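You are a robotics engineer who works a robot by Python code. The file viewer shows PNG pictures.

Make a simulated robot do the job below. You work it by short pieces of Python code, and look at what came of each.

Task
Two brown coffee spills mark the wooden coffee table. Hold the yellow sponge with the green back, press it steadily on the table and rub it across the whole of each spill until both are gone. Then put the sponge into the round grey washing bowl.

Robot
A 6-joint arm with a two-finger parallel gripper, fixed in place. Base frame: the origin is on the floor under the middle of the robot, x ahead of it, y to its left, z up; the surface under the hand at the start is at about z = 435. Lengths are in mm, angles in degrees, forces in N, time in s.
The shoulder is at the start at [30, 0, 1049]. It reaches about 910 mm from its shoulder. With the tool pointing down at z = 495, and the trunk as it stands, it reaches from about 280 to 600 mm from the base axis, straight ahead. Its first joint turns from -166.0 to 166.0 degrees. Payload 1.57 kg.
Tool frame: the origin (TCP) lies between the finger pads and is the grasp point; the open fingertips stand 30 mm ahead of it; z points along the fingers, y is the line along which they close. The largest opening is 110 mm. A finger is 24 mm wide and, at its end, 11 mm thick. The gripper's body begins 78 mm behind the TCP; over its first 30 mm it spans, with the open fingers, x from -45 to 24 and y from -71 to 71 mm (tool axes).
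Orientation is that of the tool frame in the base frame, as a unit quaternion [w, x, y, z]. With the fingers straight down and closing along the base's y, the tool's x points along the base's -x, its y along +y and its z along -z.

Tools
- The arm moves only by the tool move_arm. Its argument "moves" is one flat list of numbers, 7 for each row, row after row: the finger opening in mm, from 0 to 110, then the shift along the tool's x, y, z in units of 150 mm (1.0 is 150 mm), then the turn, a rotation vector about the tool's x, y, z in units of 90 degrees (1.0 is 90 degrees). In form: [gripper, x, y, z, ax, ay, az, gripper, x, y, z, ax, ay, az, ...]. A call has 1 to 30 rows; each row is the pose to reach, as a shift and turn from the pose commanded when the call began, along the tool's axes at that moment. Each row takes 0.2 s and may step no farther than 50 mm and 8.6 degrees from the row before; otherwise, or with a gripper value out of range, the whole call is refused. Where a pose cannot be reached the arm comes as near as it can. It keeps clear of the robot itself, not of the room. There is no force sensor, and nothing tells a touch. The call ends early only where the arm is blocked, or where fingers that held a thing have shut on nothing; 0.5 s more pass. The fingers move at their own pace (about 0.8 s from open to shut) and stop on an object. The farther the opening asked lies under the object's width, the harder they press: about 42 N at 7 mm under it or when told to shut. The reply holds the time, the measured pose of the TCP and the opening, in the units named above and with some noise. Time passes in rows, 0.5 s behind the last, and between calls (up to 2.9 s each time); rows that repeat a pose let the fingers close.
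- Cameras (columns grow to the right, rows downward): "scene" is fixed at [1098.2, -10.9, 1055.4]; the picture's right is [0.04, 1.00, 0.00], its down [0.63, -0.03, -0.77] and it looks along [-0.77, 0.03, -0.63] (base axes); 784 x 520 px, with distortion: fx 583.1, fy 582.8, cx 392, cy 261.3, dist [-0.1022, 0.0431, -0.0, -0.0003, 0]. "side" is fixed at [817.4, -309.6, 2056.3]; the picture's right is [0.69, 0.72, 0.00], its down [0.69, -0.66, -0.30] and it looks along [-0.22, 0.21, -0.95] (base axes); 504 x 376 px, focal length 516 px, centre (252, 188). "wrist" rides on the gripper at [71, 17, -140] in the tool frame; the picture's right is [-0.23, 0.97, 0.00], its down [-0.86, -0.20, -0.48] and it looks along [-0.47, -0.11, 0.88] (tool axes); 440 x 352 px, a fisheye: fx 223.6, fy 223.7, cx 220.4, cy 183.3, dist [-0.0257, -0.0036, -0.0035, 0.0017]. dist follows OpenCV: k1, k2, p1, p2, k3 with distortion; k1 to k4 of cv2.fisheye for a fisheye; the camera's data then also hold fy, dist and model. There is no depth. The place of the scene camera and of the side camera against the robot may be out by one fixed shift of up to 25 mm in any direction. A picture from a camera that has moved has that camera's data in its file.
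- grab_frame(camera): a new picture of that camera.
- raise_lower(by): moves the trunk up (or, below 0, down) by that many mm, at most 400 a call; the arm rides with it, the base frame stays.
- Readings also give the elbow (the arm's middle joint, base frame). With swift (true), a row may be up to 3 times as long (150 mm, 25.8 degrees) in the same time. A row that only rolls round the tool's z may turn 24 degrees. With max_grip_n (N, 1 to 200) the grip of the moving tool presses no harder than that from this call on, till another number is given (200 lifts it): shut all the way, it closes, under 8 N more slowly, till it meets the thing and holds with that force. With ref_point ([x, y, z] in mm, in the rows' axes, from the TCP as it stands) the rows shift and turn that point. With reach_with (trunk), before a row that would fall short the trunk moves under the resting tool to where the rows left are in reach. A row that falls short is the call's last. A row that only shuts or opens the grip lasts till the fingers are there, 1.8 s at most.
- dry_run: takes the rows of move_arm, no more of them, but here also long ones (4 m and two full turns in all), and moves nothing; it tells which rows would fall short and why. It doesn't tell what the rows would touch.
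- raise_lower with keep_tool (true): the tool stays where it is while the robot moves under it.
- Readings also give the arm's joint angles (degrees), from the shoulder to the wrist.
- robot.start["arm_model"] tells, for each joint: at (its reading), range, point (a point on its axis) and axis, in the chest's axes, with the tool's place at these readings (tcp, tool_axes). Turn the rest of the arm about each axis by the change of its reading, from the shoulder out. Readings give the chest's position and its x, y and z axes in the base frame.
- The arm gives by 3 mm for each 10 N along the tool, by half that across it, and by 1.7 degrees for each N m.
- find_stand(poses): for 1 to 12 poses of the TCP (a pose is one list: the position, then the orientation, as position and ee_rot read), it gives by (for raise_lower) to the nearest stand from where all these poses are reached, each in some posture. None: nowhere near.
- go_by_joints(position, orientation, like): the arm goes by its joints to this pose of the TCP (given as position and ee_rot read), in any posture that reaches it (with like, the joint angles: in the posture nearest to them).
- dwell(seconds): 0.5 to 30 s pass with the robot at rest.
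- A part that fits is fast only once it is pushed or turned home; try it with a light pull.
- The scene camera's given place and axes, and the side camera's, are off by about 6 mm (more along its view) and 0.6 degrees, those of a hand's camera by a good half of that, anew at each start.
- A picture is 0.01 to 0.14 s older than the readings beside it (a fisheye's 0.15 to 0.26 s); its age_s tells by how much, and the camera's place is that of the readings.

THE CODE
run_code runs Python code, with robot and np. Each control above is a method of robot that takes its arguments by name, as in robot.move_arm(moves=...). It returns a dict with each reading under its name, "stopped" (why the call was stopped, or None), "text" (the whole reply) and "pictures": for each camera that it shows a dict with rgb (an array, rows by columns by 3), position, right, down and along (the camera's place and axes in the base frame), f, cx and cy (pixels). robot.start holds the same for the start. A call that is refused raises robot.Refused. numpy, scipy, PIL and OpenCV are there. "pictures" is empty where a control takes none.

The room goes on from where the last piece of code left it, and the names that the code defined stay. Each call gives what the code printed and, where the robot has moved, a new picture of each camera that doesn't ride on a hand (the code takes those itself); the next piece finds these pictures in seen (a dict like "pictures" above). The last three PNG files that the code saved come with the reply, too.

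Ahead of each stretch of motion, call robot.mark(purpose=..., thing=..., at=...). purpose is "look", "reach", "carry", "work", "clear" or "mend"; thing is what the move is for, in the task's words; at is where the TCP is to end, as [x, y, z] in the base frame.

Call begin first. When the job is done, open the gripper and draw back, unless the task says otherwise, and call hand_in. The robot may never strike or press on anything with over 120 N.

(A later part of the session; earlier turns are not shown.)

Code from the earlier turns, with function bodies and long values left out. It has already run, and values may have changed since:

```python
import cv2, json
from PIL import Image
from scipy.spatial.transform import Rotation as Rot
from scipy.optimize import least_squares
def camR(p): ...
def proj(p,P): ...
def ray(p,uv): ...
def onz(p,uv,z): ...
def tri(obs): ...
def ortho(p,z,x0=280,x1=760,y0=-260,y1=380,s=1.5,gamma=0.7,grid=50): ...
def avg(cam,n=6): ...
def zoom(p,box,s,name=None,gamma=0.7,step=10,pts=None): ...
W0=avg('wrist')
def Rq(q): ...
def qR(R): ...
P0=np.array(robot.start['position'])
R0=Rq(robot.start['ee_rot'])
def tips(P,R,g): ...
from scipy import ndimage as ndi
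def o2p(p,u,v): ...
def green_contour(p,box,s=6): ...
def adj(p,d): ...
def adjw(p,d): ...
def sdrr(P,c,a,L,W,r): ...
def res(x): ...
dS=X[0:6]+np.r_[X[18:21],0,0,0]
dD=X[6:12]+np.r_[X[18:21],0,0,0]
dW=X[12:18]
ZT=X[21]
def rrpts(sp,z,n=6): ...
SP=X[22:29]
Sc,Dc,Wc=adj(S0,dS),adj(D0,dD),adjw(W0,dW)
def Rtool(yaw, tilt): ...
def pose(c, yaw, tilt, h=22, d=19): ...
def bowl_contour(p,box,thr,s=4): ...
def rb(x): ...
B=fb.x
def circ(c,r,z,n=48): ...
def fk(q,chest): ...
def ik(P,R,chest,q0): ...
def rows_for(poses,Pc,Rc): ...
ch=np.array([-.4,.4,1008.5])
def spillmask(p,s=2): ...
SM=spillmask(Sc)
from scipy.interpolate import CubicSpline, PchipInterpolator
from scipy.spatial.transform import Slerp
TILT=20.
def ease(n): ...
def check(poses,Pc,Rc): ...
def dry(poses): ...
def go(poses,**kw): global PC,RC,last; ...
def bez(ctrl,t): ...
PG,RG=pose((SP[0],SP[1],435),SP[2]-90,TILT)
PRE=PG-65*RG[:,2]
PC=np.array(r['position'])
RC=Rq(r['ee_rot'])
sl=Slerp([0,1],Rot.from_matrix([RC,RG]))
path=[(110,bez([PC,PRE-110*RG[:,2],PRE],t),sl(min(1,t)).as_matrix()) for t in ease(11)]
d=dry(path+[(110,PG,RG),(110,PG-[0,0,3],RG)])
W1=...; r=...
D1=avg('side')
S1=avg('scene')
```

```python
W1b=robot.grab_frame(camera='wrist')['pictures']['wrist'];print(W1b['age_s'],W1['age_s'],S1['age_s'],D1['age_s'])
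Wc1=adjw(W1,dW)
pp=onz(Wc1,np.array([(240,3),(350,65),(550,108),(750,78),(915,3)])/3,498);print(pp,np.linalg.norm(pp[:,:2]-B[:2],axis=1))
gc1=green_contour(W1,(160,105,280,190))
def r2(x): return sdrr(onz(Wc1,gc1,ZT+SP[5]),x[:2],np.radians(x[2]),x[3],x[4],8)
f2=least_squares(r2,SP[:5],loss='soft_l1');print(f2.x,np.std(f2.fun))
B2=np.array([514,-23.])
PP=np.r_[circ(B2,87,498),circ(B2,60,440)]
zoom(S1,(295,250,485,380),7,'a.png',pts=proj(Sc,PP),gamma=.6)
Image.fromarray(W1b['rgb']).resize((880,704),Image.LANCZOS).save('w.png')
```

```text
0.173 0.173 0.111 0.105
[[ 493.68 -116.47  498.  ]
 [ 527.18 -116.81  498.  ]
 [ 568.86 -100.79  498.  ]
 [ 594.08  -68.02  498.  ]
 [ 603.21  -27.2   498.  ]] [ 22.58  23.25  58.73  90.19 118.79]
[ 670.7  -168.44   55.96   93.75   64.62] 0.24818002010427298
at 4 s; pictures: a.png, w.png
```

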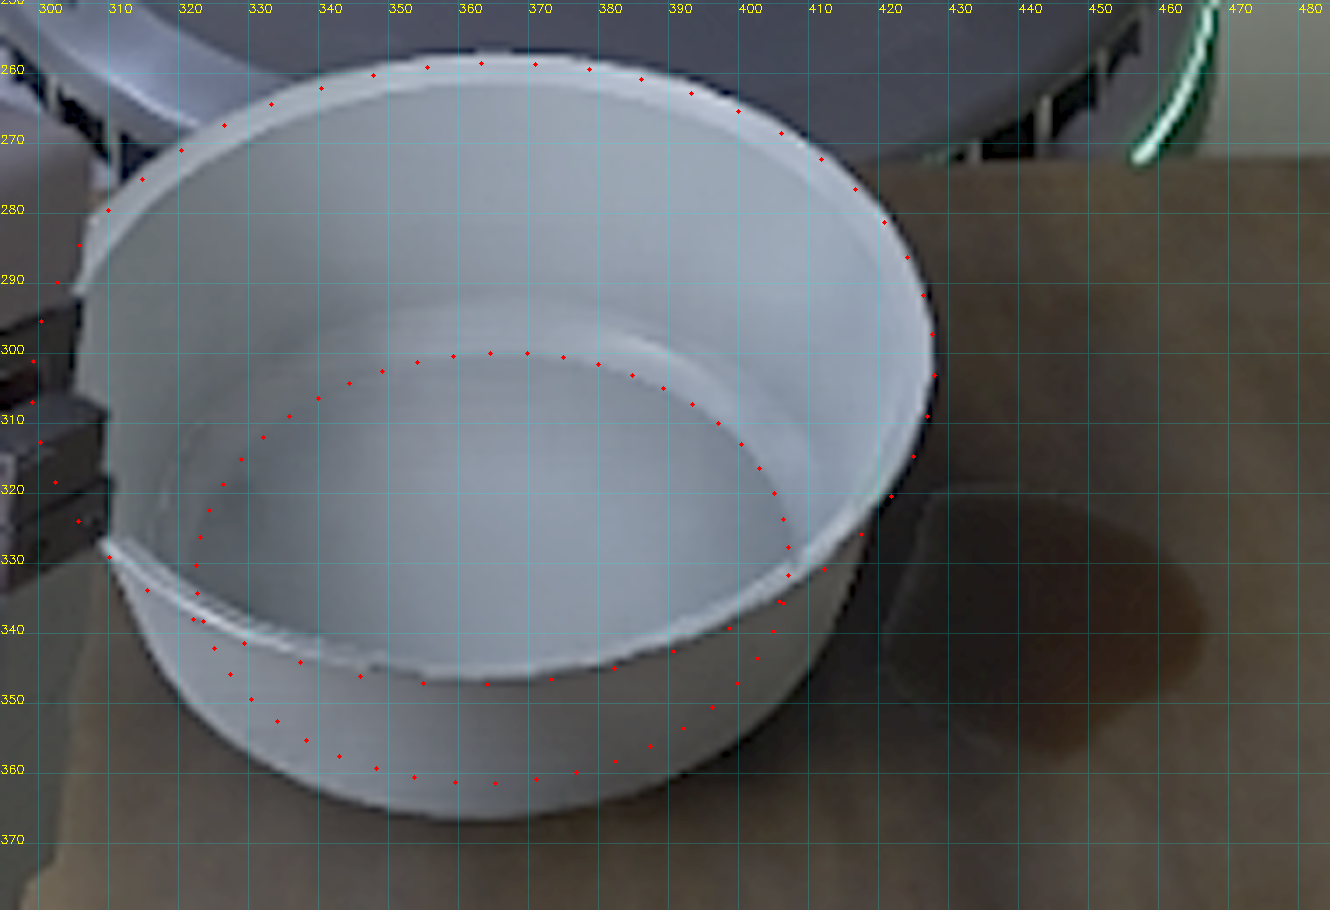

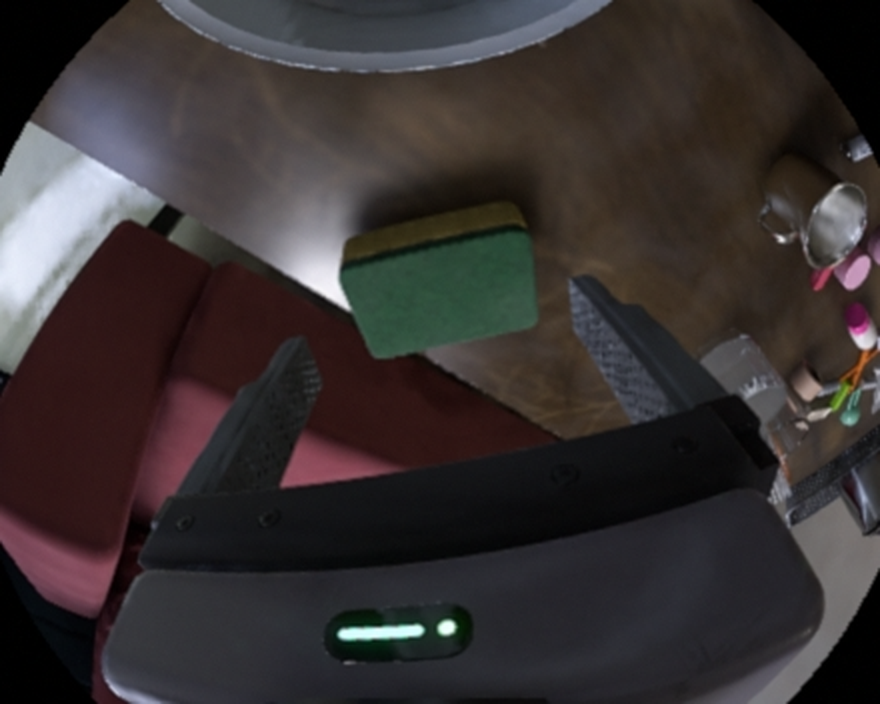

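```python
robot.mark(purpose='look',thing='round grey washing bowl',at=[float(v) for v in PC])
r=robot.dwell(seconds=0.5);print(r['text'])
S2=avg('scene');W2=avg('wrist');D2=avg('side')
zoom(S2,(295,250,485,380),7,'a.png',pts=proj(Sc,PP),gamma=.6)
Image.fromarray(W2['rgb']).resize((880,704),Image.LANCZOS).save('w.png')
Wc1=adjw(W2,dW);gc1=green_contour(W2,(160,105,280,190))
f2=least_squares(r2,SP[:5],loss='soft_l1');print(f2.x,np.std(f2.fun))
```

```text
time_s: 4.3
position: [644.4, -156.0, 535.9]
ee_rot: [0.165, 0.287, 0.942, -0.05]
finger_gap: 110.0
joint angles: [11.4, 85.0, 0.0, 59.9, -29.6, 21.0, 39.3]
elbow: [369.3, -68.9, 1001.1]
trunk travel left (down, up): [-2.0, 588.0]
chest position: [0.5, -0.9, 1009.6]
chest axes: [[1.0, 0.0, 0.0], [0.0, 1.0, 0.0], [0.0, 0.0, 1.0]]
[ 670.91 -168.47   55.98   94.13   64.87] 0.21632502657654643
at 4 s; pictures: scene, side, a.png, w.png
```

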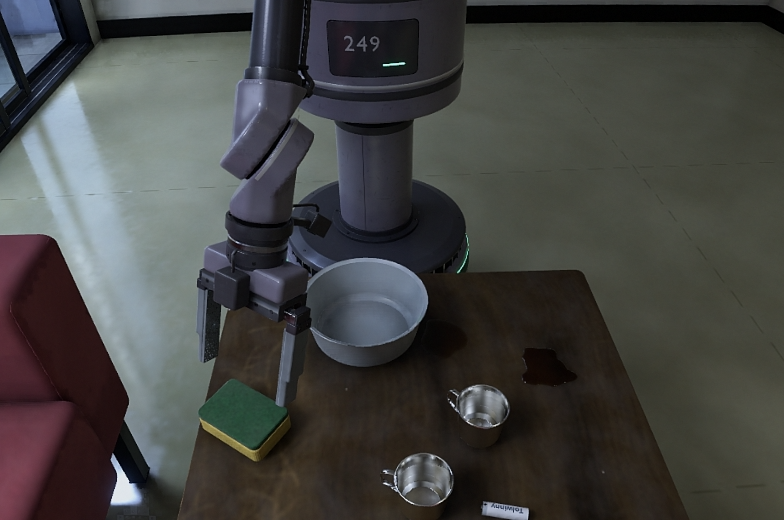

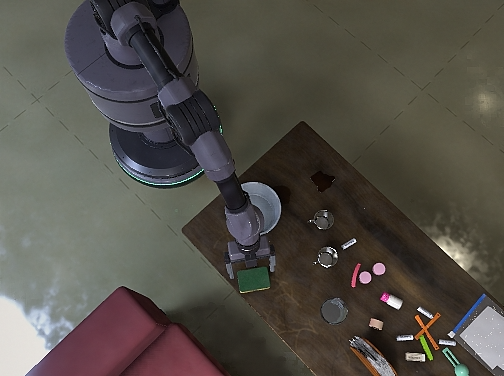

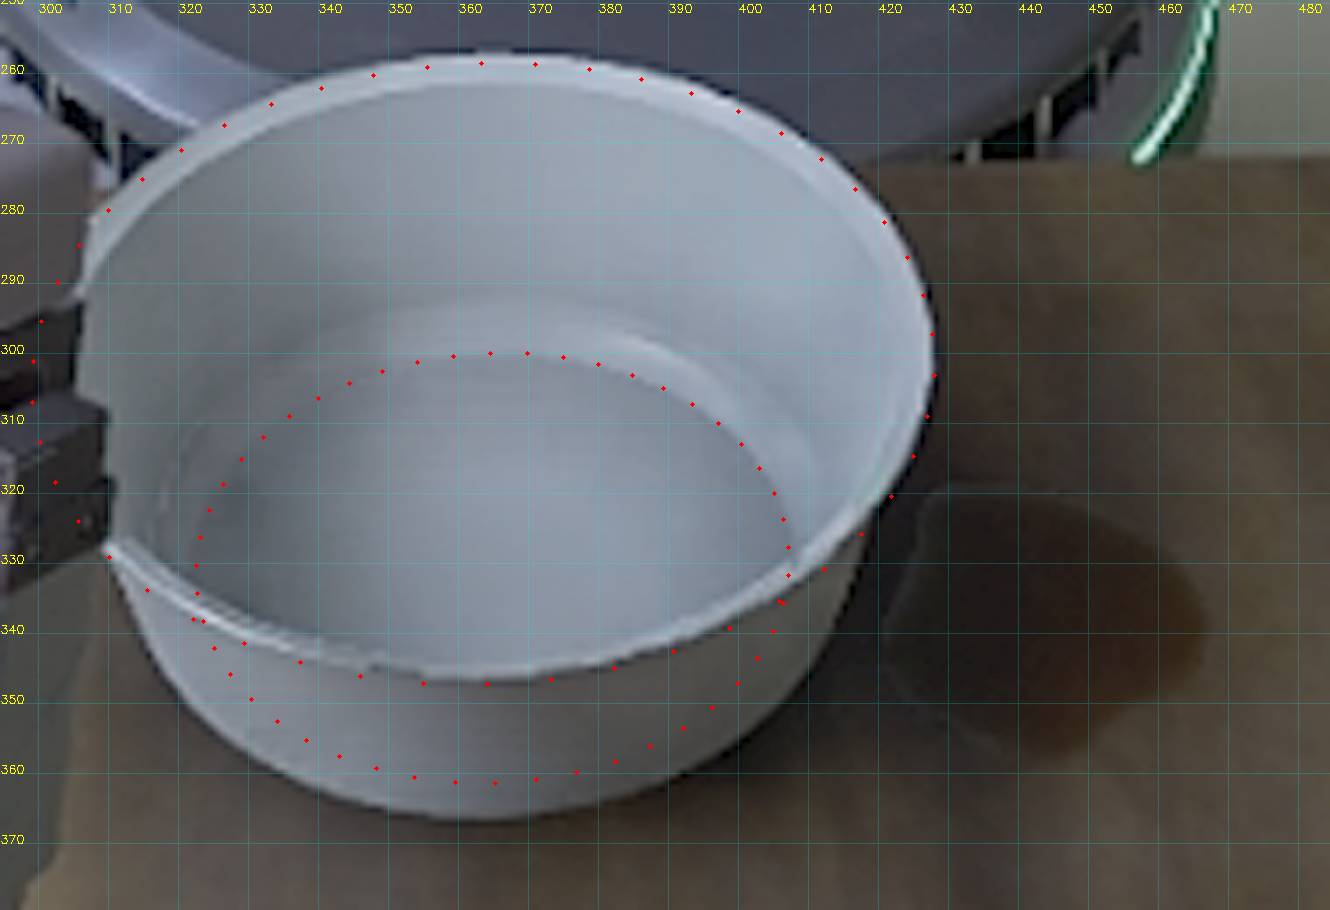

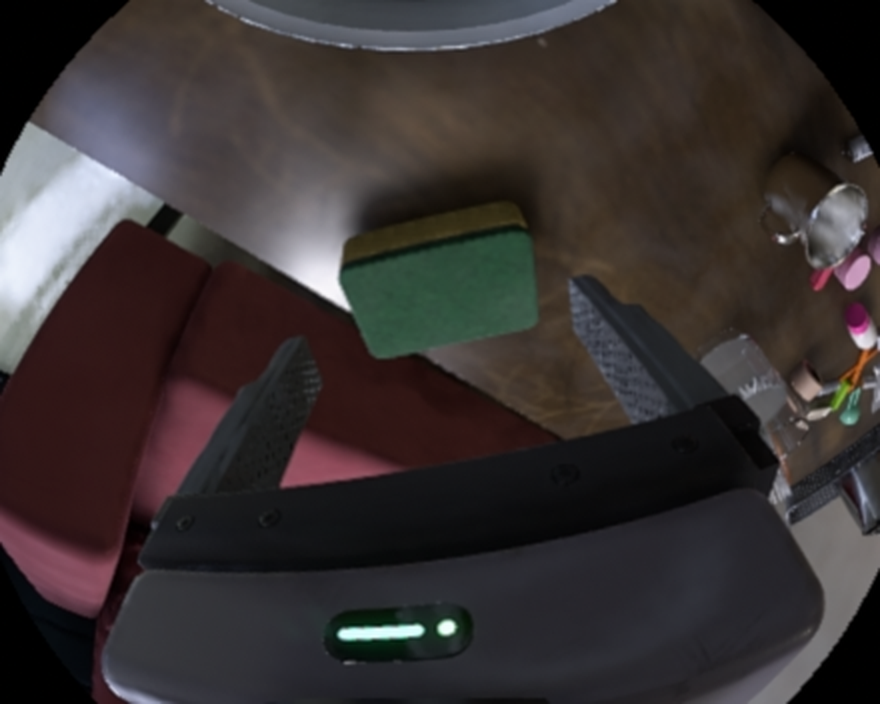

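```python
Pm,Rm=np.array(r['position']),Rq(r['ee_rot'])
print(Rm.T@(W2['position']-Pm), R0.T@(W0['position']-P0), Rm.T@W2['along'],R0.T@W0['along'])
print(onz(Wc1,np.array([(208,2),(300,38),(400,49),(520,35),(615,2)])/2,498))
ch=np.array([.5,-.9,1009.6])
for yw in (-60,-75,-90,-100):
    q=np.array([0,100,0,40,-60,35,120.]);o=[]
    for c in ((570,165),(525,165),(570,90),(490,90),(490,60),(515,45),(512,-62)):
        P,R=pose((*c,431),yw,TILT);q,e=ik(P,R,ch,q);o.append(tuple(int(v) for v in q[3:])+(round(float(e),1),))
    print(yw,o)
```

```text
[  71.02   17.97 -138.77] [  71.93   16.56 -138.3 ] [-0.46 -0.11  0.88] [-0.47 -0.11  0.88]
[[ 510.33 -109.19  498.  ]
 [ 544.7  -104.05  498.  ]
 [ 571.4   -88.53  498.  ]
 [ 593.88  -59.31  498.  ]
 [ 604.06  -25.8   498.  ]]
-60 [(48, -44, 45, 100, 0.0), (64, -50, 36, 115, 0.0), (60, -50, 35, 106, 0.0), (82, -72, 25, 139, 0.0), (85, -79, 23, 144, 0.0), (80, -72, 24, 133, 0.0), (85, -93, 20, 143, 0.0)]
-75 [(33, -41, 59, 102, 0.0), (55, -43, 46, 116, 0.0), (50, -44, 46, 107, 0.0), (76, -55, 31, 133, 0.0), (79, -60, 29, 136, 0.0), (73, -56, 31, 127, 0.0), (79, -70, 25, 132, 0.0)]
-90 [(12, -41, 76, 103, 5.7), (-20, -47, 97, 91, 0.0), (-12, -46, 89, 88, 0.0), (-44, -52, 107, 78, 0.0), (-47, -53, 107, 75, 0.0), (-41, -51, 103, 75, 0.0), (-47, -51, 101, 64, 0.0)]
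-100 [(12, -39, 77, 110, 13.5), (37, -37, 65, 121, 0.0), (24, -40, 71, 109, 0.0), (65, -39, 44, 133, 0.0), (68, -41, 41, 134, 0.0), (61, -41, 45, 127, 0.0), (68, -47, 38, 127, 0.0)]
at 4 s; pictures: none, as the robot has not moved
```

```python
OFF=np.array([.6,1.5,0])
PG,RG=pose((669.9,-169.3,434.5),-34.4,TILT);PG=PG+OFF
robot.mark(purpose='reach',thing='yellow sponge with the green back',at=[float(v) for v in PG])
path=[(110,PC+(PG-PC)*t,RG) for t in ease(5)]+[(82,PG,RG)]
print(check(path,PC,RC))
r=go(path)
S3=avg('scene');W3=avg('wrist')
zoom(S3,(175,340,320,475),7,'a.png',pts=proj(Sc,tips(np.array(r['position']),Rq(r['ee_rot']),r['finger_gap'])))
zoom(W3,(100,60,360,270),4,'b.png')
```

```text
(np.float64(18.45861250746265), np.float64(0.19063124569779413))
time_s: 6.3
position: [667.2, -164.5, 473.2]
ee_rot: [0.165, 0.292, 0.941, -0.054]
finger_gap: 83.1
joint angles: [11.5, 103.7, 0.0, 29.5, -25.1, 34.1, 27.2]
elbow: [347.1, -64.7, 892.8]
joints allow a turn about the tool's z of: [140.0, -200.0]
trunk travel left (down, up): [-2.0, 588.0]
chest position: [0.5, -0.9, 1009.6]
chest axes: [[1.0, 0.0, 0.0], [0.0, 1.0, 0.0], [0.0, 0.0, 1.0]]
stopped None cmd [ 665.14 -164.13  474.35] err [ 2.06 -0.37 -1.15] [-0.24  0.18 -0.13]
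at 6 s; pictures: scene, side, a.png, b.png
```

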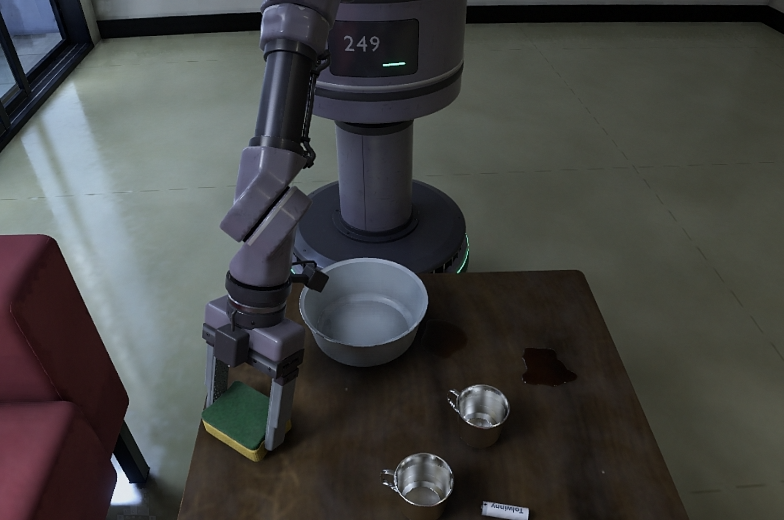

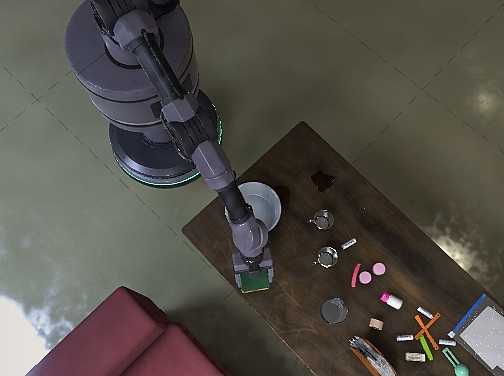

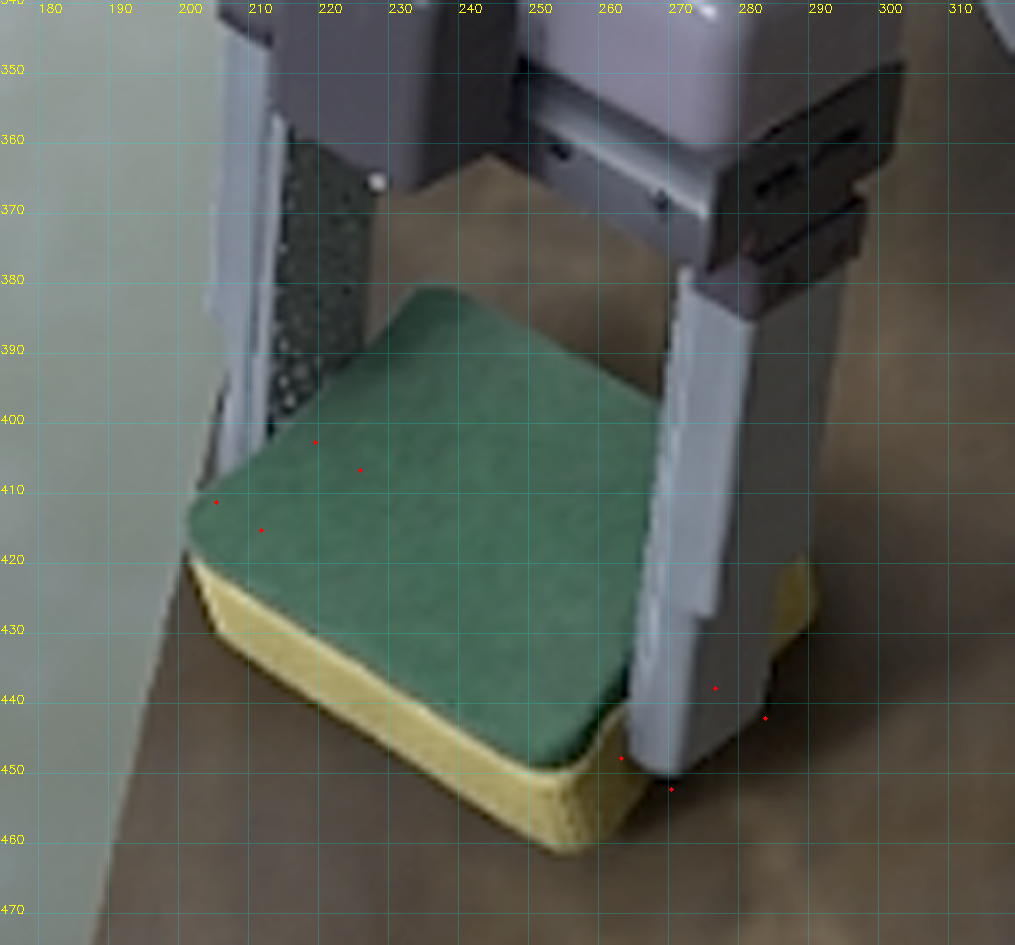

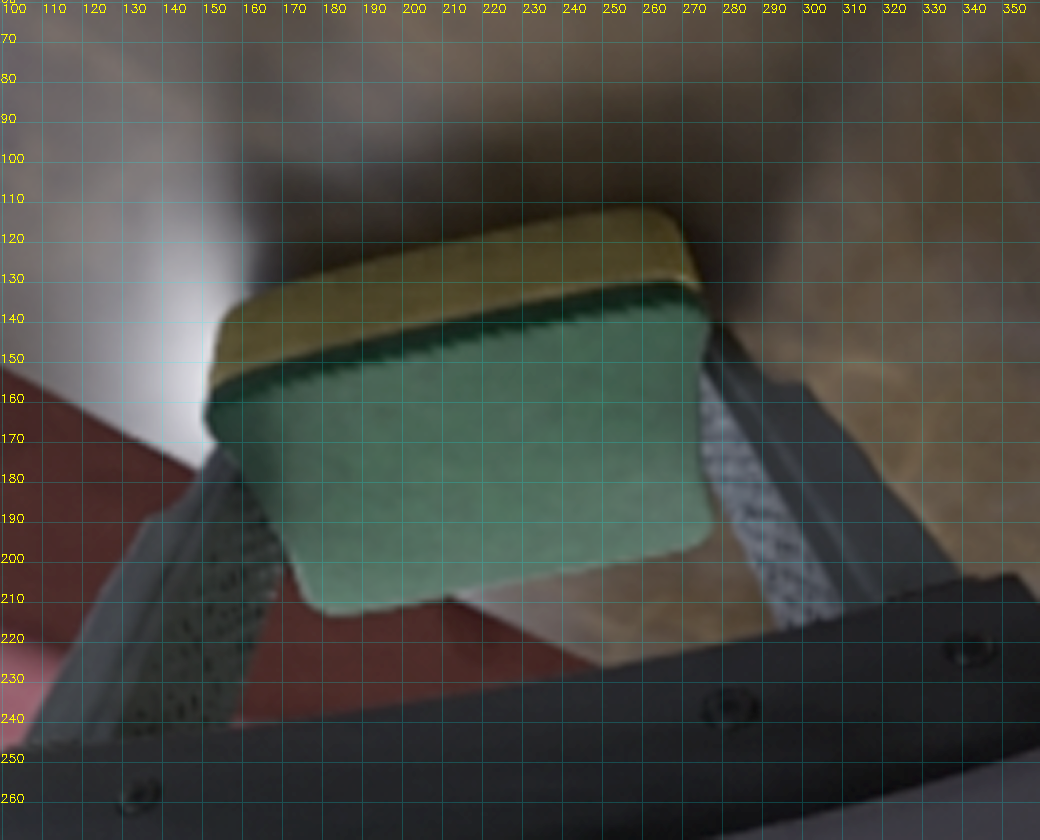

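```python
G=70
r=go([(G,PC,RC)])
S3=avg('scene');W3=avg('wrist')
zoom(S3,(175,340,320,475),7,'a.png',pts=proj(Sc,tips(np.array(r['position']),Rq(r['ee_rot']),r['finger_gap'])))
zoom(W3,(100,60,360,270),4,'b.png')
```

```text
time_s: 7.3
position: [667.4, -164.6, 473.2]
ee_rot: [0.165, 0.291, 0.941, -0.054]
finger_gap: 70.5
joint angles: [11.5, 103.7, 0.0, 29.4, -25.2, 34.2, 27.2]
elbow: [347.1, -64.7, 892.8]
joints allow a turn about the tool's z of: [140.0, -200.0]
trunk travel left (down, up): [-2.0, 588.0]
chest position: [0.4, -0.9, 1009.6]
chest axes: [[1.0, 0.0, 0.0001], [0.0, 1.0, 0.0], [-0.0001, 0.0, 1.0]]
stopped None cmd [ 665.14 -164.13  474.35] err [ 2.26 -0.47 -1.15] [-0.26  0.19 -0.02]
at 7 s; pictures: scene, side, a.png, b.png
```

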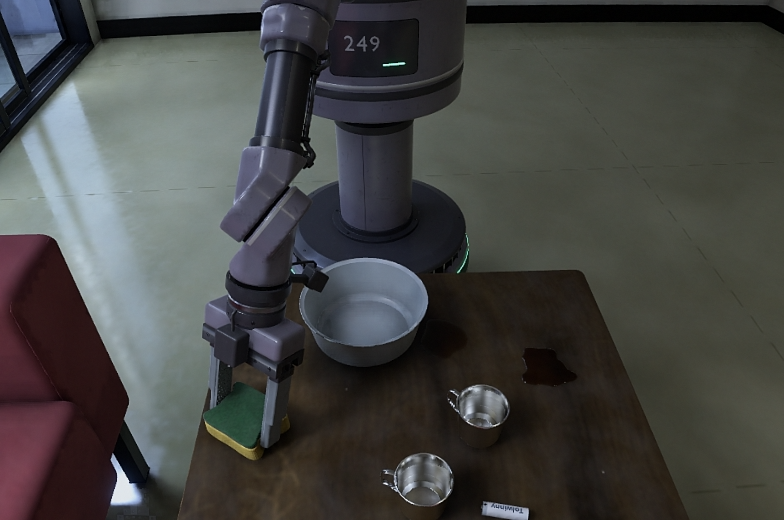

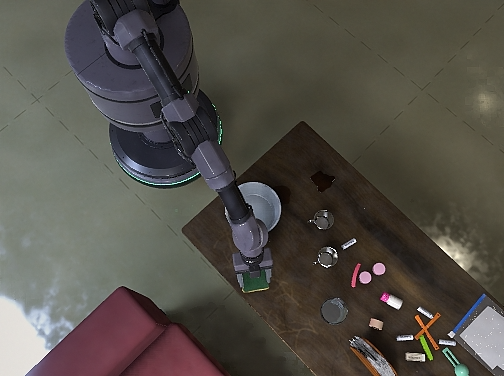

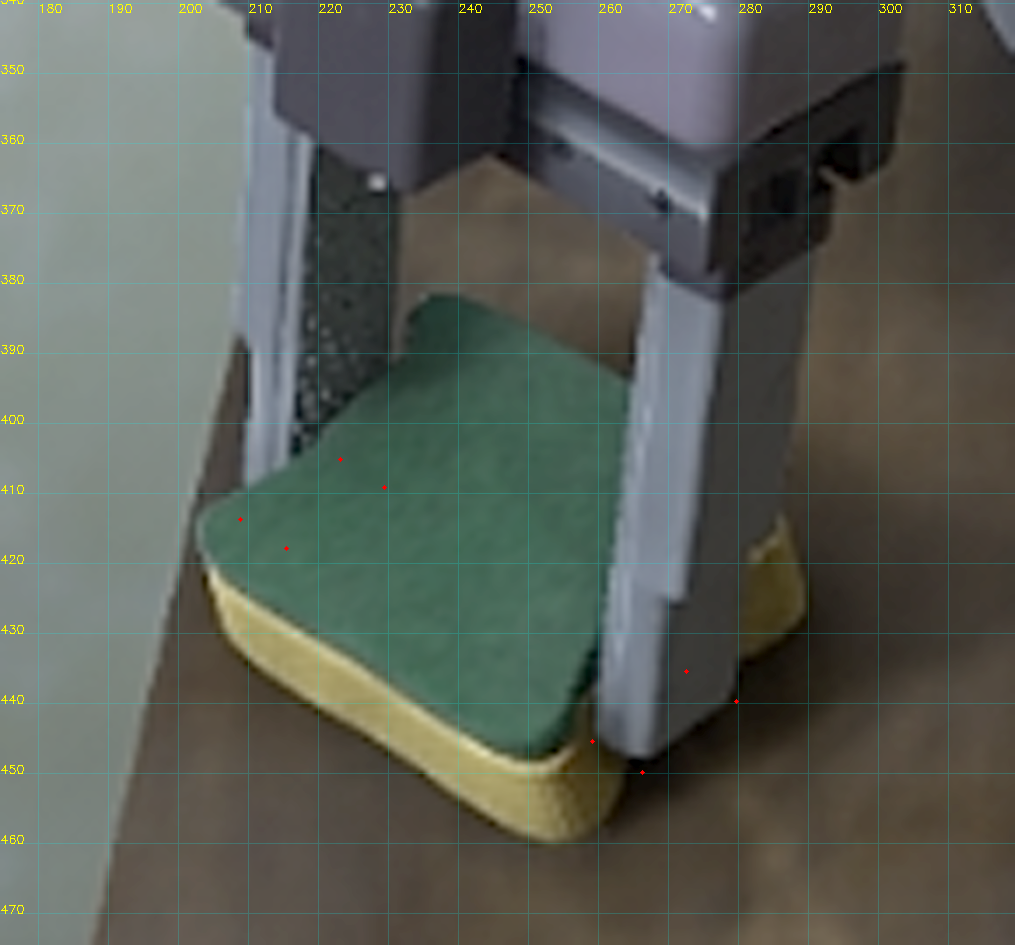

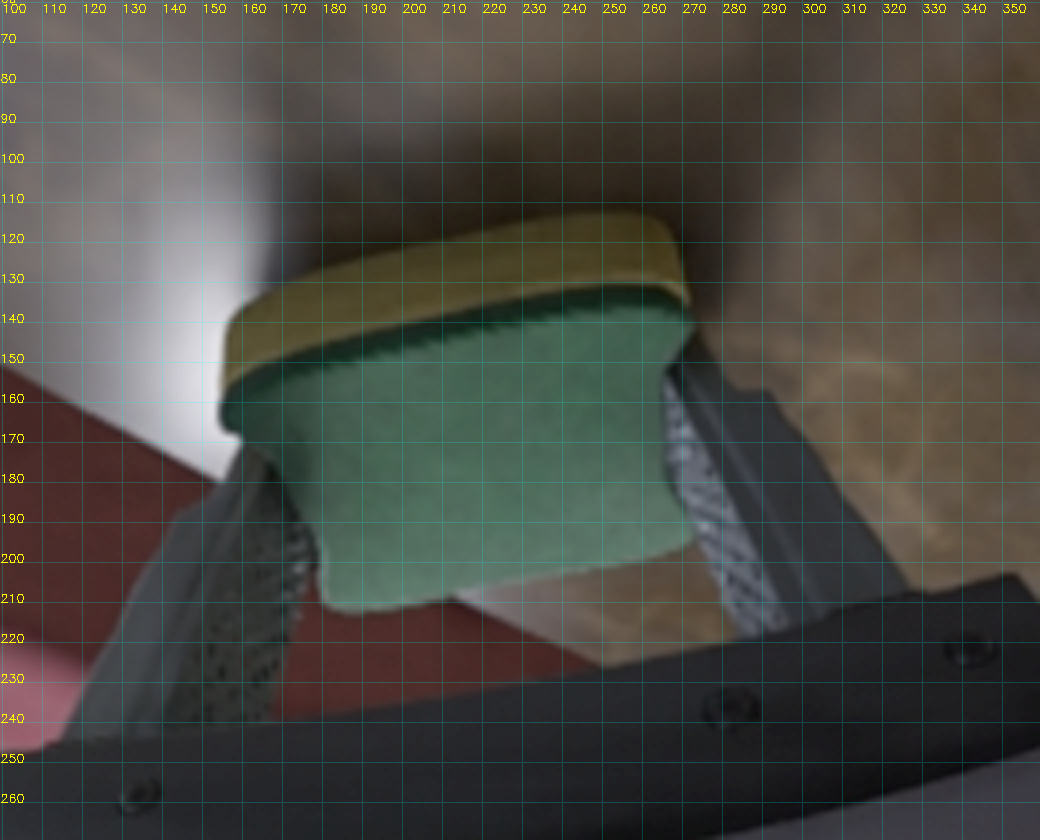

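```python
Pm,Rm=np.array(r['position']),Rq(r['ee_rot'])
CT=Rm.T@(np.array([670,-169.3,435])-Pm);print('sponge underside centre in tool',CT)
def sp_pose(x,y,z,yaw,tilt=TILT):
    R=Rtool(yaw,tilt);return (G,np.array([x,y,z])-R@CT,R)
def hl(c,yaw,h,l):
    a=np.radians(yaw);return np.array(c)+h*np.array([np.cos(a),np.sin(a)])+l*np.array([-np.sin(a),np.cos(a)])
def resample(pts,n,w=(1,1,1,4),prof=None):
    pts=np.array(pts,float);s=np.r_[0,np.cumsum(np.linalg.norm(np.diff(pts,axis=0)*w,axis=1))]
    c=PchipInterpolator(s,pts);return c((ease(n) if prof is None else prof)*s[-1])
C2=(592,219);Y2=-25
a=hl(C2,Y2,-48,14);c0=PC+RC@CT;print(c0,a)
wp=[[*c0,-34.4],[c0[0]-4,c0[1]+4,490,-34.4],[648,-105,535,-33],[600,60,545,-29],[a[0]+12,a[1]-40,510,-26],[*a,455,Y2],[*a,431,Y2]]
q=resample(wp,20);path=[sp_pose(*v) for v in q];print(q.round(0));print(check(path,PC,RC));d=dry(path);print(d)
if d.startswith('every') and check(path,PC,RC)[0]<49:
    robot.mark(purpose='carry',thing='yellow sponge to the far coffee spill',at=[float(v) for v in path[-1][1]])
    r=go(path)
    S4=avg('scene');W4=avg('wrist')
    zoom(S4,(490,270,630,400),8,'a.png',pts=proj(Sc,tips(np.array(r['position']),Rq(r['ee_rot']),r['finger_gap'])))
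    zoom(W4,(100,60,360,270),4,'b.png')
```

```text
sponge underside centre in tool [ 8.55 -2.19 37.55]
[ 667.87 -168.65  436.14] [554.41 251.97]
[[ 668. -169.  447.  -34.]
 [ 667. -168.  463.  -34.]
 [ 665. -166.  481.  -34.]
 [ 662. -160.  500.  -34.]
 [ 656. -138.  521.  -34.]
 [ 649. -108.  535.  -33.]
 [ 640.  -77.  538.  -32.]
 [ 629.  -42.  541.  -31.]
 [ 618.   -3.  544.  -30.]
 [ 606.   36.  545.  -30.]
 [ 597.   74.  545.  -29.]
 [ 588.  114.  540.  -28.]
 [ 580.  152.  532.  -27.]
 [ 573.  184.  522.  -27.]
 [ 567.  210.  511.  -26.]
 [ 561.  231.  495.  -26.]
 [ 556.  247.  473.  -25.]
 [ 554.  252.  455.  -25.]
 [ 554.  252.  441.  -25.]
 [ 554.  252.  431.  -25.]]
(np.float64(40.7429011612837), np.float64(0.9487533740793358))
every row is in reach
time_s: 12.7
position: [549.4, 256.9, 470.2]
ee_rot: [0.171, 0.214, 0.961, -0.036]
finger_gap: 71.3
joint angles: [-33.4, 93.0, 0.0, 56.7, -50.3, 29.6, 89.1]
elbow: [316.6, 185.8, 952.3]
joints allow a turn about the tool's z of: [80.0, -260.0]
trunk travel left (down, up): [-1.0, 589.0]
chest position: [0.3, -1.0, 1009.6]
chest axes: [[1.0, 0.0, 0.0003], [0.0, 1.0, 0.0001], [-0.0003, -0.0001, 1.0]]
stopped in row 20: the held thing left the tool; the commanded pose is now the measured one
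stopped stopped in row 20: the held thing left the tool; the commanded pose is now the measured one cmd [550.98 255.99 469.21] err [-1.58  0.91  0.99] [ 0.15 -0.21 -0.07]
at 13 s; pictures: scene, side, a.png, b.png
```

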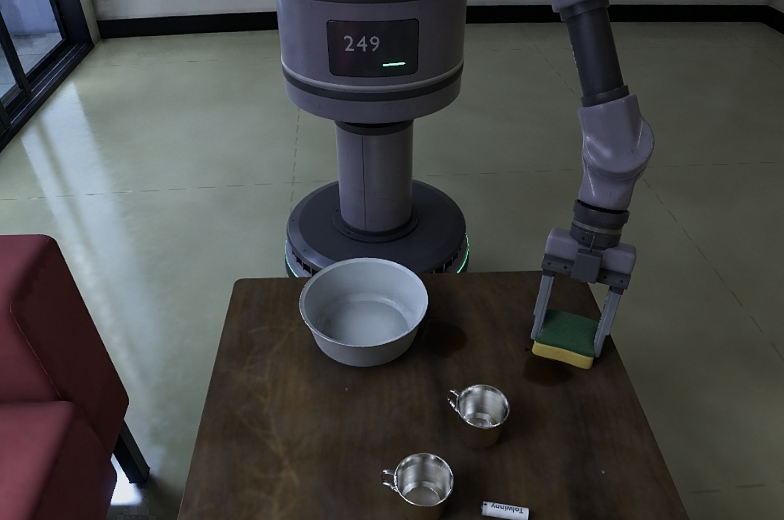

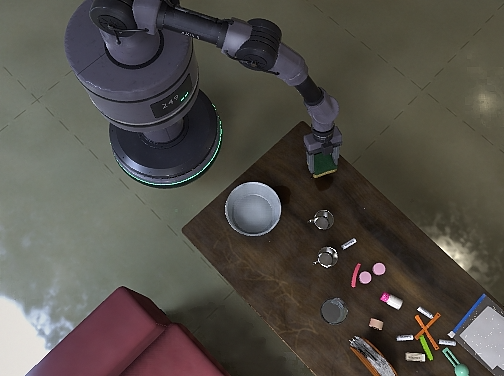

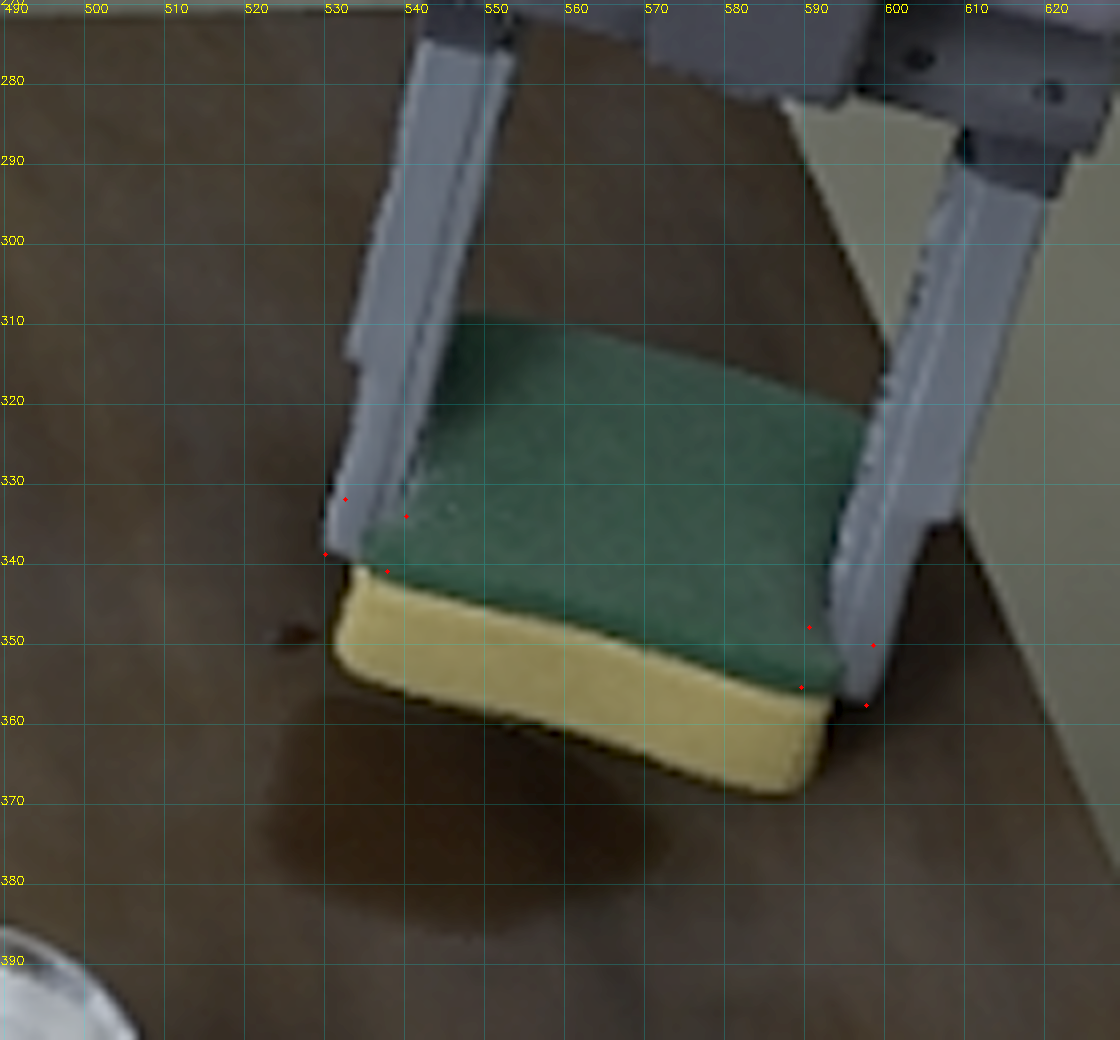

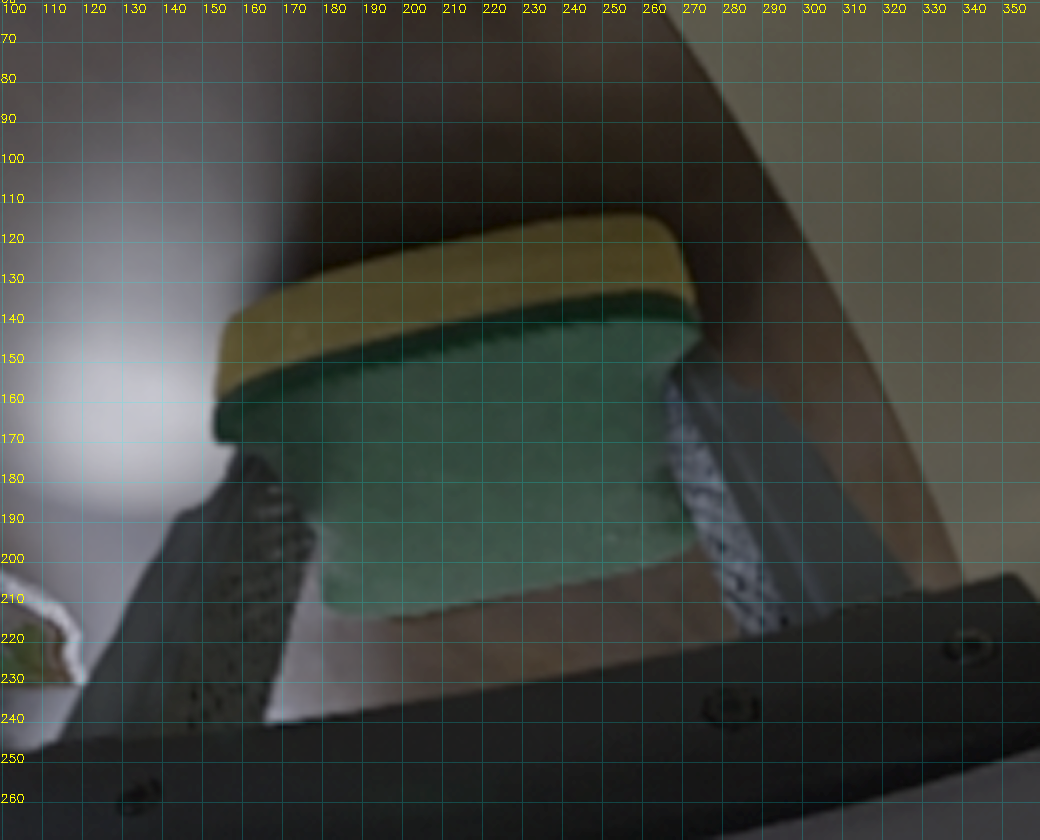

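```python
PC,RC=np.array(r['position']),Rq(r['ee_rot'])
_go=go
def go(poses,**kw):
    global PC,RC
    r=_go(poses,**kw)
    if r['stopped'] and 'measured one' in r['stopped']: PC,RC=np.array(r['position']),Rq(r['ee_rot'])
    return r
G=66
def strokes(c,yaw,ends,z,n=5):
    out=[]
    for a,b in zip(ends[:-1],ends[1:]):
        a=np.array(a,float);b=np.array(b,float)
        for t in ease(n): out.append(sp_pose(*hl(c,yaw,*(a+(b-a)*t)),z,yaw))
    return out
path=strokes(C2,Y2,[(-48,14),(40,18),(-48,2),(40,-10),(-62,-12)],431,n=6)
print(check(path,PC,RC));d=dry(path);print(d)
if d.startswith('every'):
    robot.mark(purpose='work',thing='far coffee spill',at=[float(v) for v in path[-1][1]])
    r=go(path)
    S4=avg('scene');W4=avg('wrist')
    zoom(S4,(480,270,630,420),7,'a.png',pts=proj(Sc,tips(np.array(r['position']),Rq(r['ee_rot']),r['finger_gap'])),gamma=.55)
    zoom(W4,(0,0,440,270),3,'b.png',step=50)
```

```text
(np.float64(23.379493032237615), np.float64(0.27106352639708936))
would fall short: row 6 (row 6: the arm is stretched; short by 4.0 mm and 0.0 degrees; another posture of the arm reaches the last pose; with reach_with the robot looks for a place from which the rows are in reach)
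at 13 s; pictures: scene, side
```

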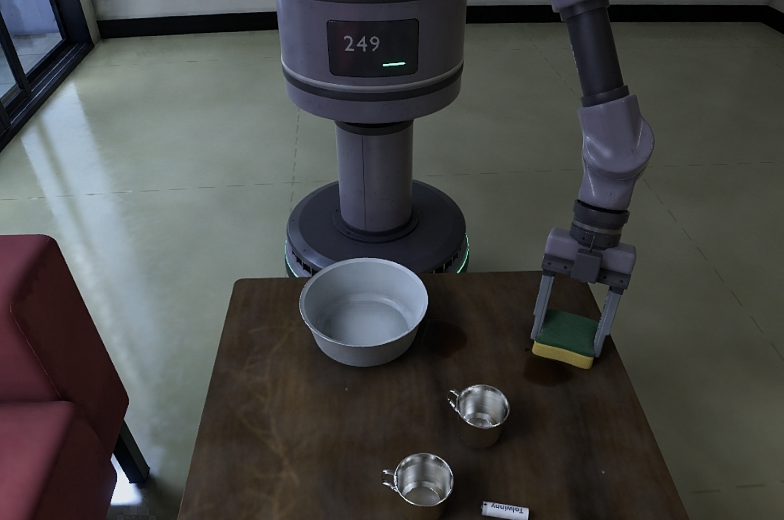

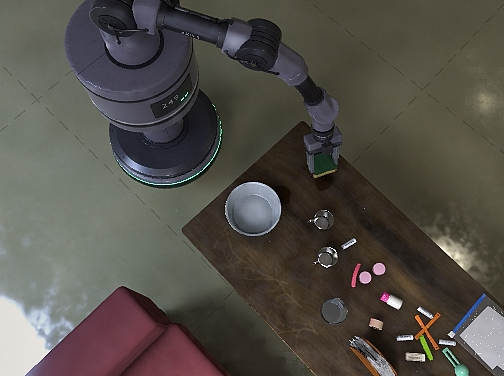

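```python
def joints(path):
    q=np.array(last['joint angles']);o=[]
    for g,P,R in path: q,e=ik(P,R,ch,q);o.append(np.r_[q,e])
    return np.array(o)
path=strokes(C2,Y2,[(-48,14),(22,13),(-48,2),(33,-10),(-62,-12)],431,n=6)
print(check(path,PC,RC));d=dry(path);print(d);J=joints(path);print(J.min(0),J.max(0))
if d.startswith('every') and J[:,3].min()>22:
    robot.mark(purpose='work',thing='far coffee spill',at=[float(v) for v in path[-1][1]])
    r=go(path)
    S4=avg('scene');W4=avg('wrist')
    zoom(S4,(480,270,630,420),7,'a.png',pts=proj(Sc,tips(np.array(r['position']),Rq(r['ee_rot']),r['finger_gap'])),gamma=.55)
    zoom(W4,(0,0,440,270),3,'b.png',step=50)
```

```text
(np.float64(21.77565736027783), np.float64(0.27106352639708936))
every row is in reach
[-33.06  89.9   -0.    35.29 -60.47  24.22  65.06   0.  ] [-24.9  101.69   0.    66.63 -39.13  39.36 102.8    0.  ]
time_s: 14.4
position: [598.7, 233.0, 471.2]
ee_rot: [0.168, 0.216, 0.961, -0.039]
finger_gap: 67.3
joint angles: [-28.6, 98.9, 0.0, 41.5, -41.2, 36.7, 70.5]
elbow: [324.9, 157.9, 922.0]
joints allow a turn about the tool's z of: [100.0, -240.0]
trunk travel left (down, up): [-1.0, 589.0]
chest position: [0.3, -0.9, 1009.6]
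chest axes: [[1.0, 0.0, 0.0002], [0.0, 1.0, 0.0], [-0.0002, 0.0, 1.0]]
stopped in row 5: the held thing left the tool; the commanded pose is now the measured one
stopped stopped in row 5: the held thing left the tool; the commanded pose is now the measured one cmd [527.31 238.35 469.21] err [71.39 -5.35  1.99] [-0.07  0.18 -0.36]
at 14 s; pictures: scene, side, a.png, b.png
```

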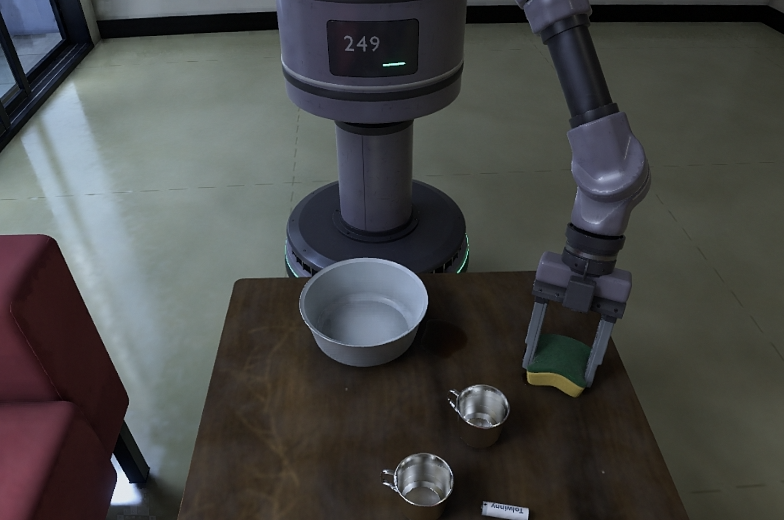

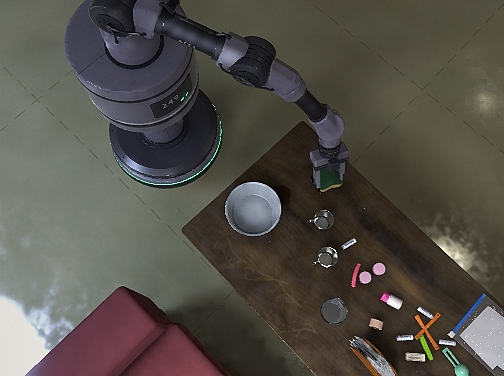

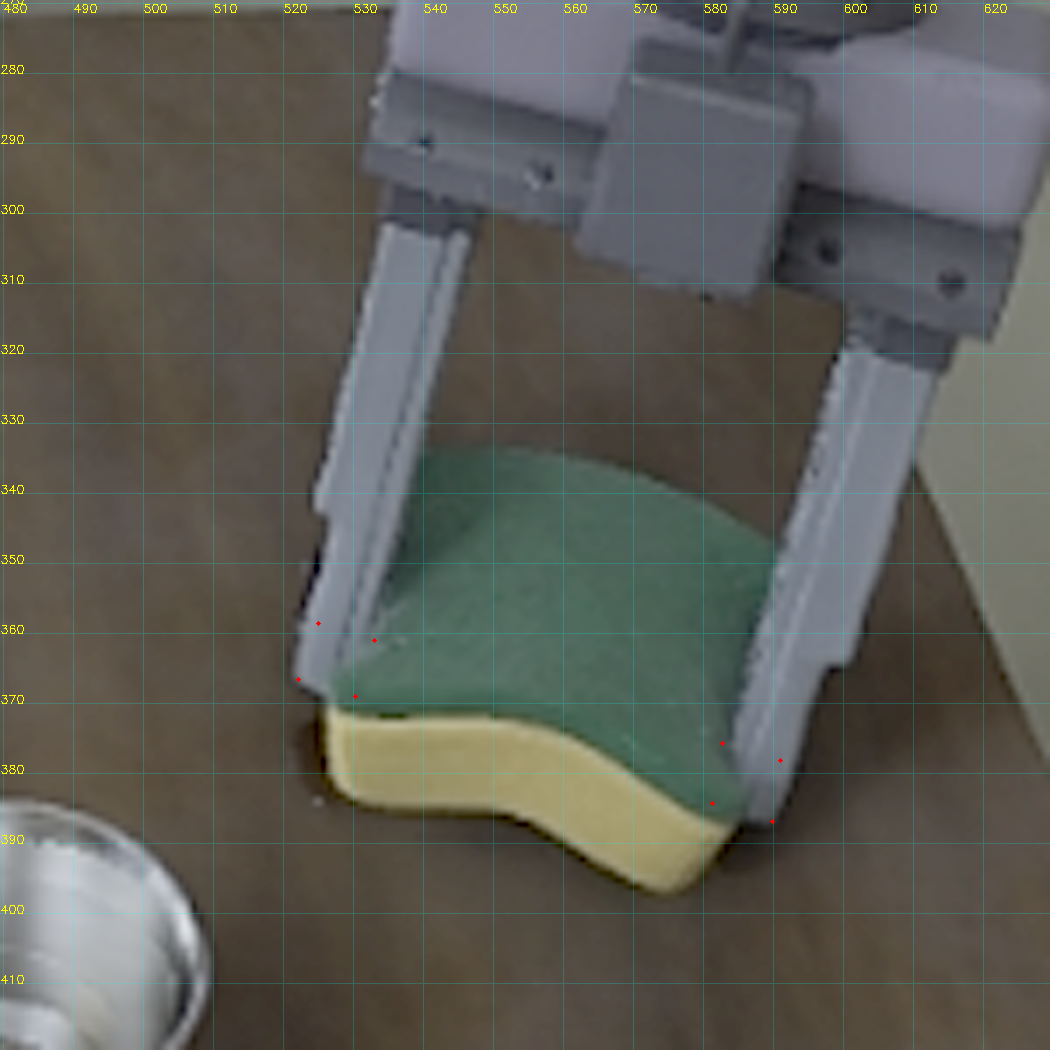

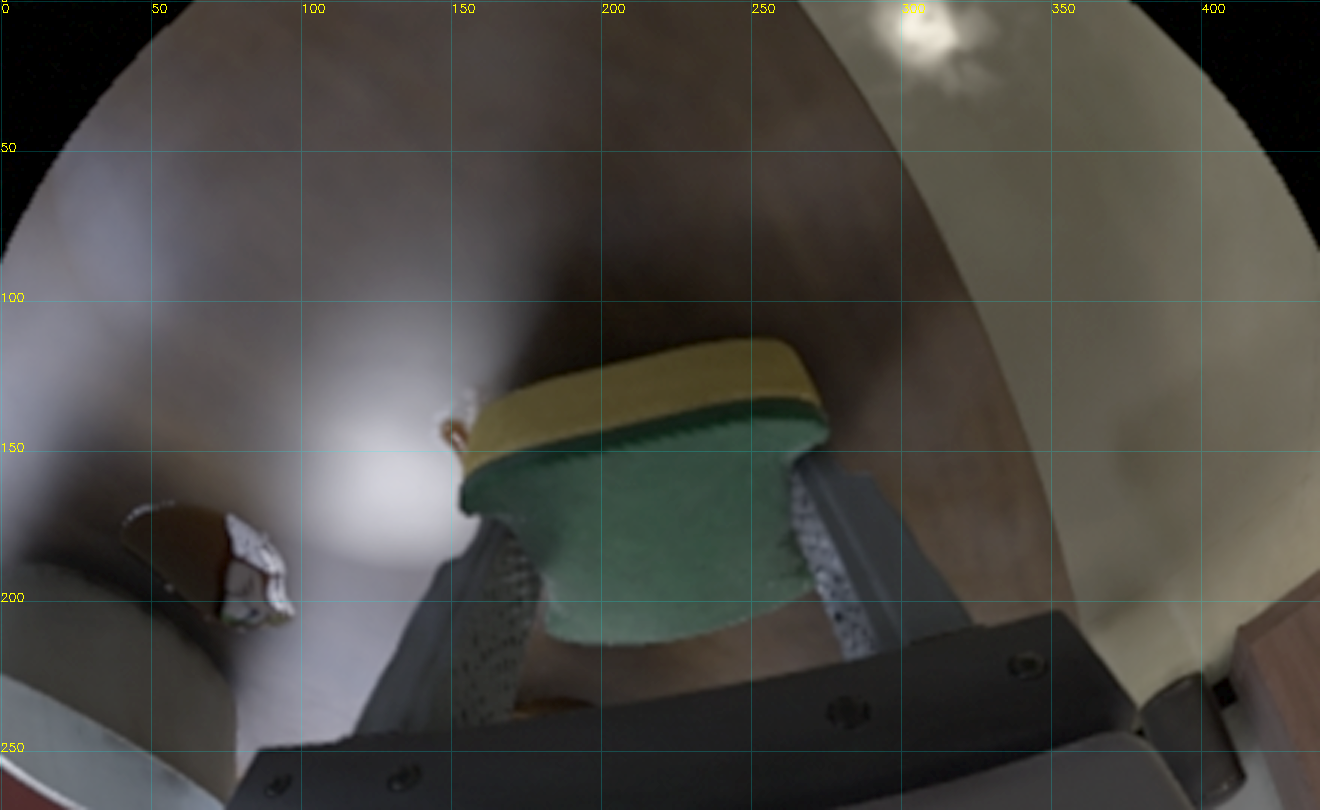

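```python
def cur_hl(c,yaw):
    d=(PC+RC@CT)[:2]-c;a=np.radians(yaw);return (d@[np.cos(a),np.sin(a)],d@[-np.sin(a),np.cos(a)])
G=75
print(cur_hl(C2,Y2))
path=strokes(C2,Y2,[cur_hl(C2,Y2),(27,6)],431,n=2)+strokes(C2,Y2,[(27,6),(-48,-8),(35,-15),(-62,-2)],431,n=6)
print(check(path,PC,RC));d=dry(path);print(d);J=joints(path);print(J.min(0),J.max(0))
if d.startswith('every') and J[:,3].min()>22:
    robot.mark(purpose='work',thing='far coffee spill',at=[float(v) for v in path[-1][1]])
    r=go(path)
    S4=avg('scene');W4=avg('wrist')
    zoom(S4,(480,270,630,420),7,'a.png',pts=proj(Sc,tips(np.array(r['position']),Rq(r['ee_rot']),r['finger_gap'])),gamma=.55)
    zoom(W4,(0,0,440,270),3,'b.png',step=50)
```

```text
(np.float64(4.857971343525077), np.float64(13.206031820865752))
(np.float64(22.427913071042113), np.float64(0.4080458492785744))
every row is in reach
[-33.66  90.82  -0.    37.08 -56.89  25.56  65.47   0.  ] [-24.42 100.93   0.    63.8  -39.39  37.98  98.68   0.  ]
time_s: 18.7
position: [532.6, 248.9, 468.5]
ee_rot: [0.174, 0.21, 0.961, -0.036]
finger_gap: 76.2
joint angles: [-33.7, 90.9, 0.0, 63.8, -58.3, 25.5, 99.9]
elbow: [314.3, 191.5, 965.9]
joints allow a turn about the tool's z of: [70.0, -270.0]
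trunk travel left (down, up): [-1.0, 589.0]
chest position: [0.3, -1.1, 1009.6]
chest axes: [[1.0, 0.0, 0.0002], [0.0, 1.0, 0.0002], [-0.0002, -0.0002, 1.0]]
stopped None cmd [531.53 247.41 469.21] err [ 1.07  1.49 -0.71] [ 0.   -0.53  0.39]
at 19 s; pictures: scene, side, a.png, b.png
```

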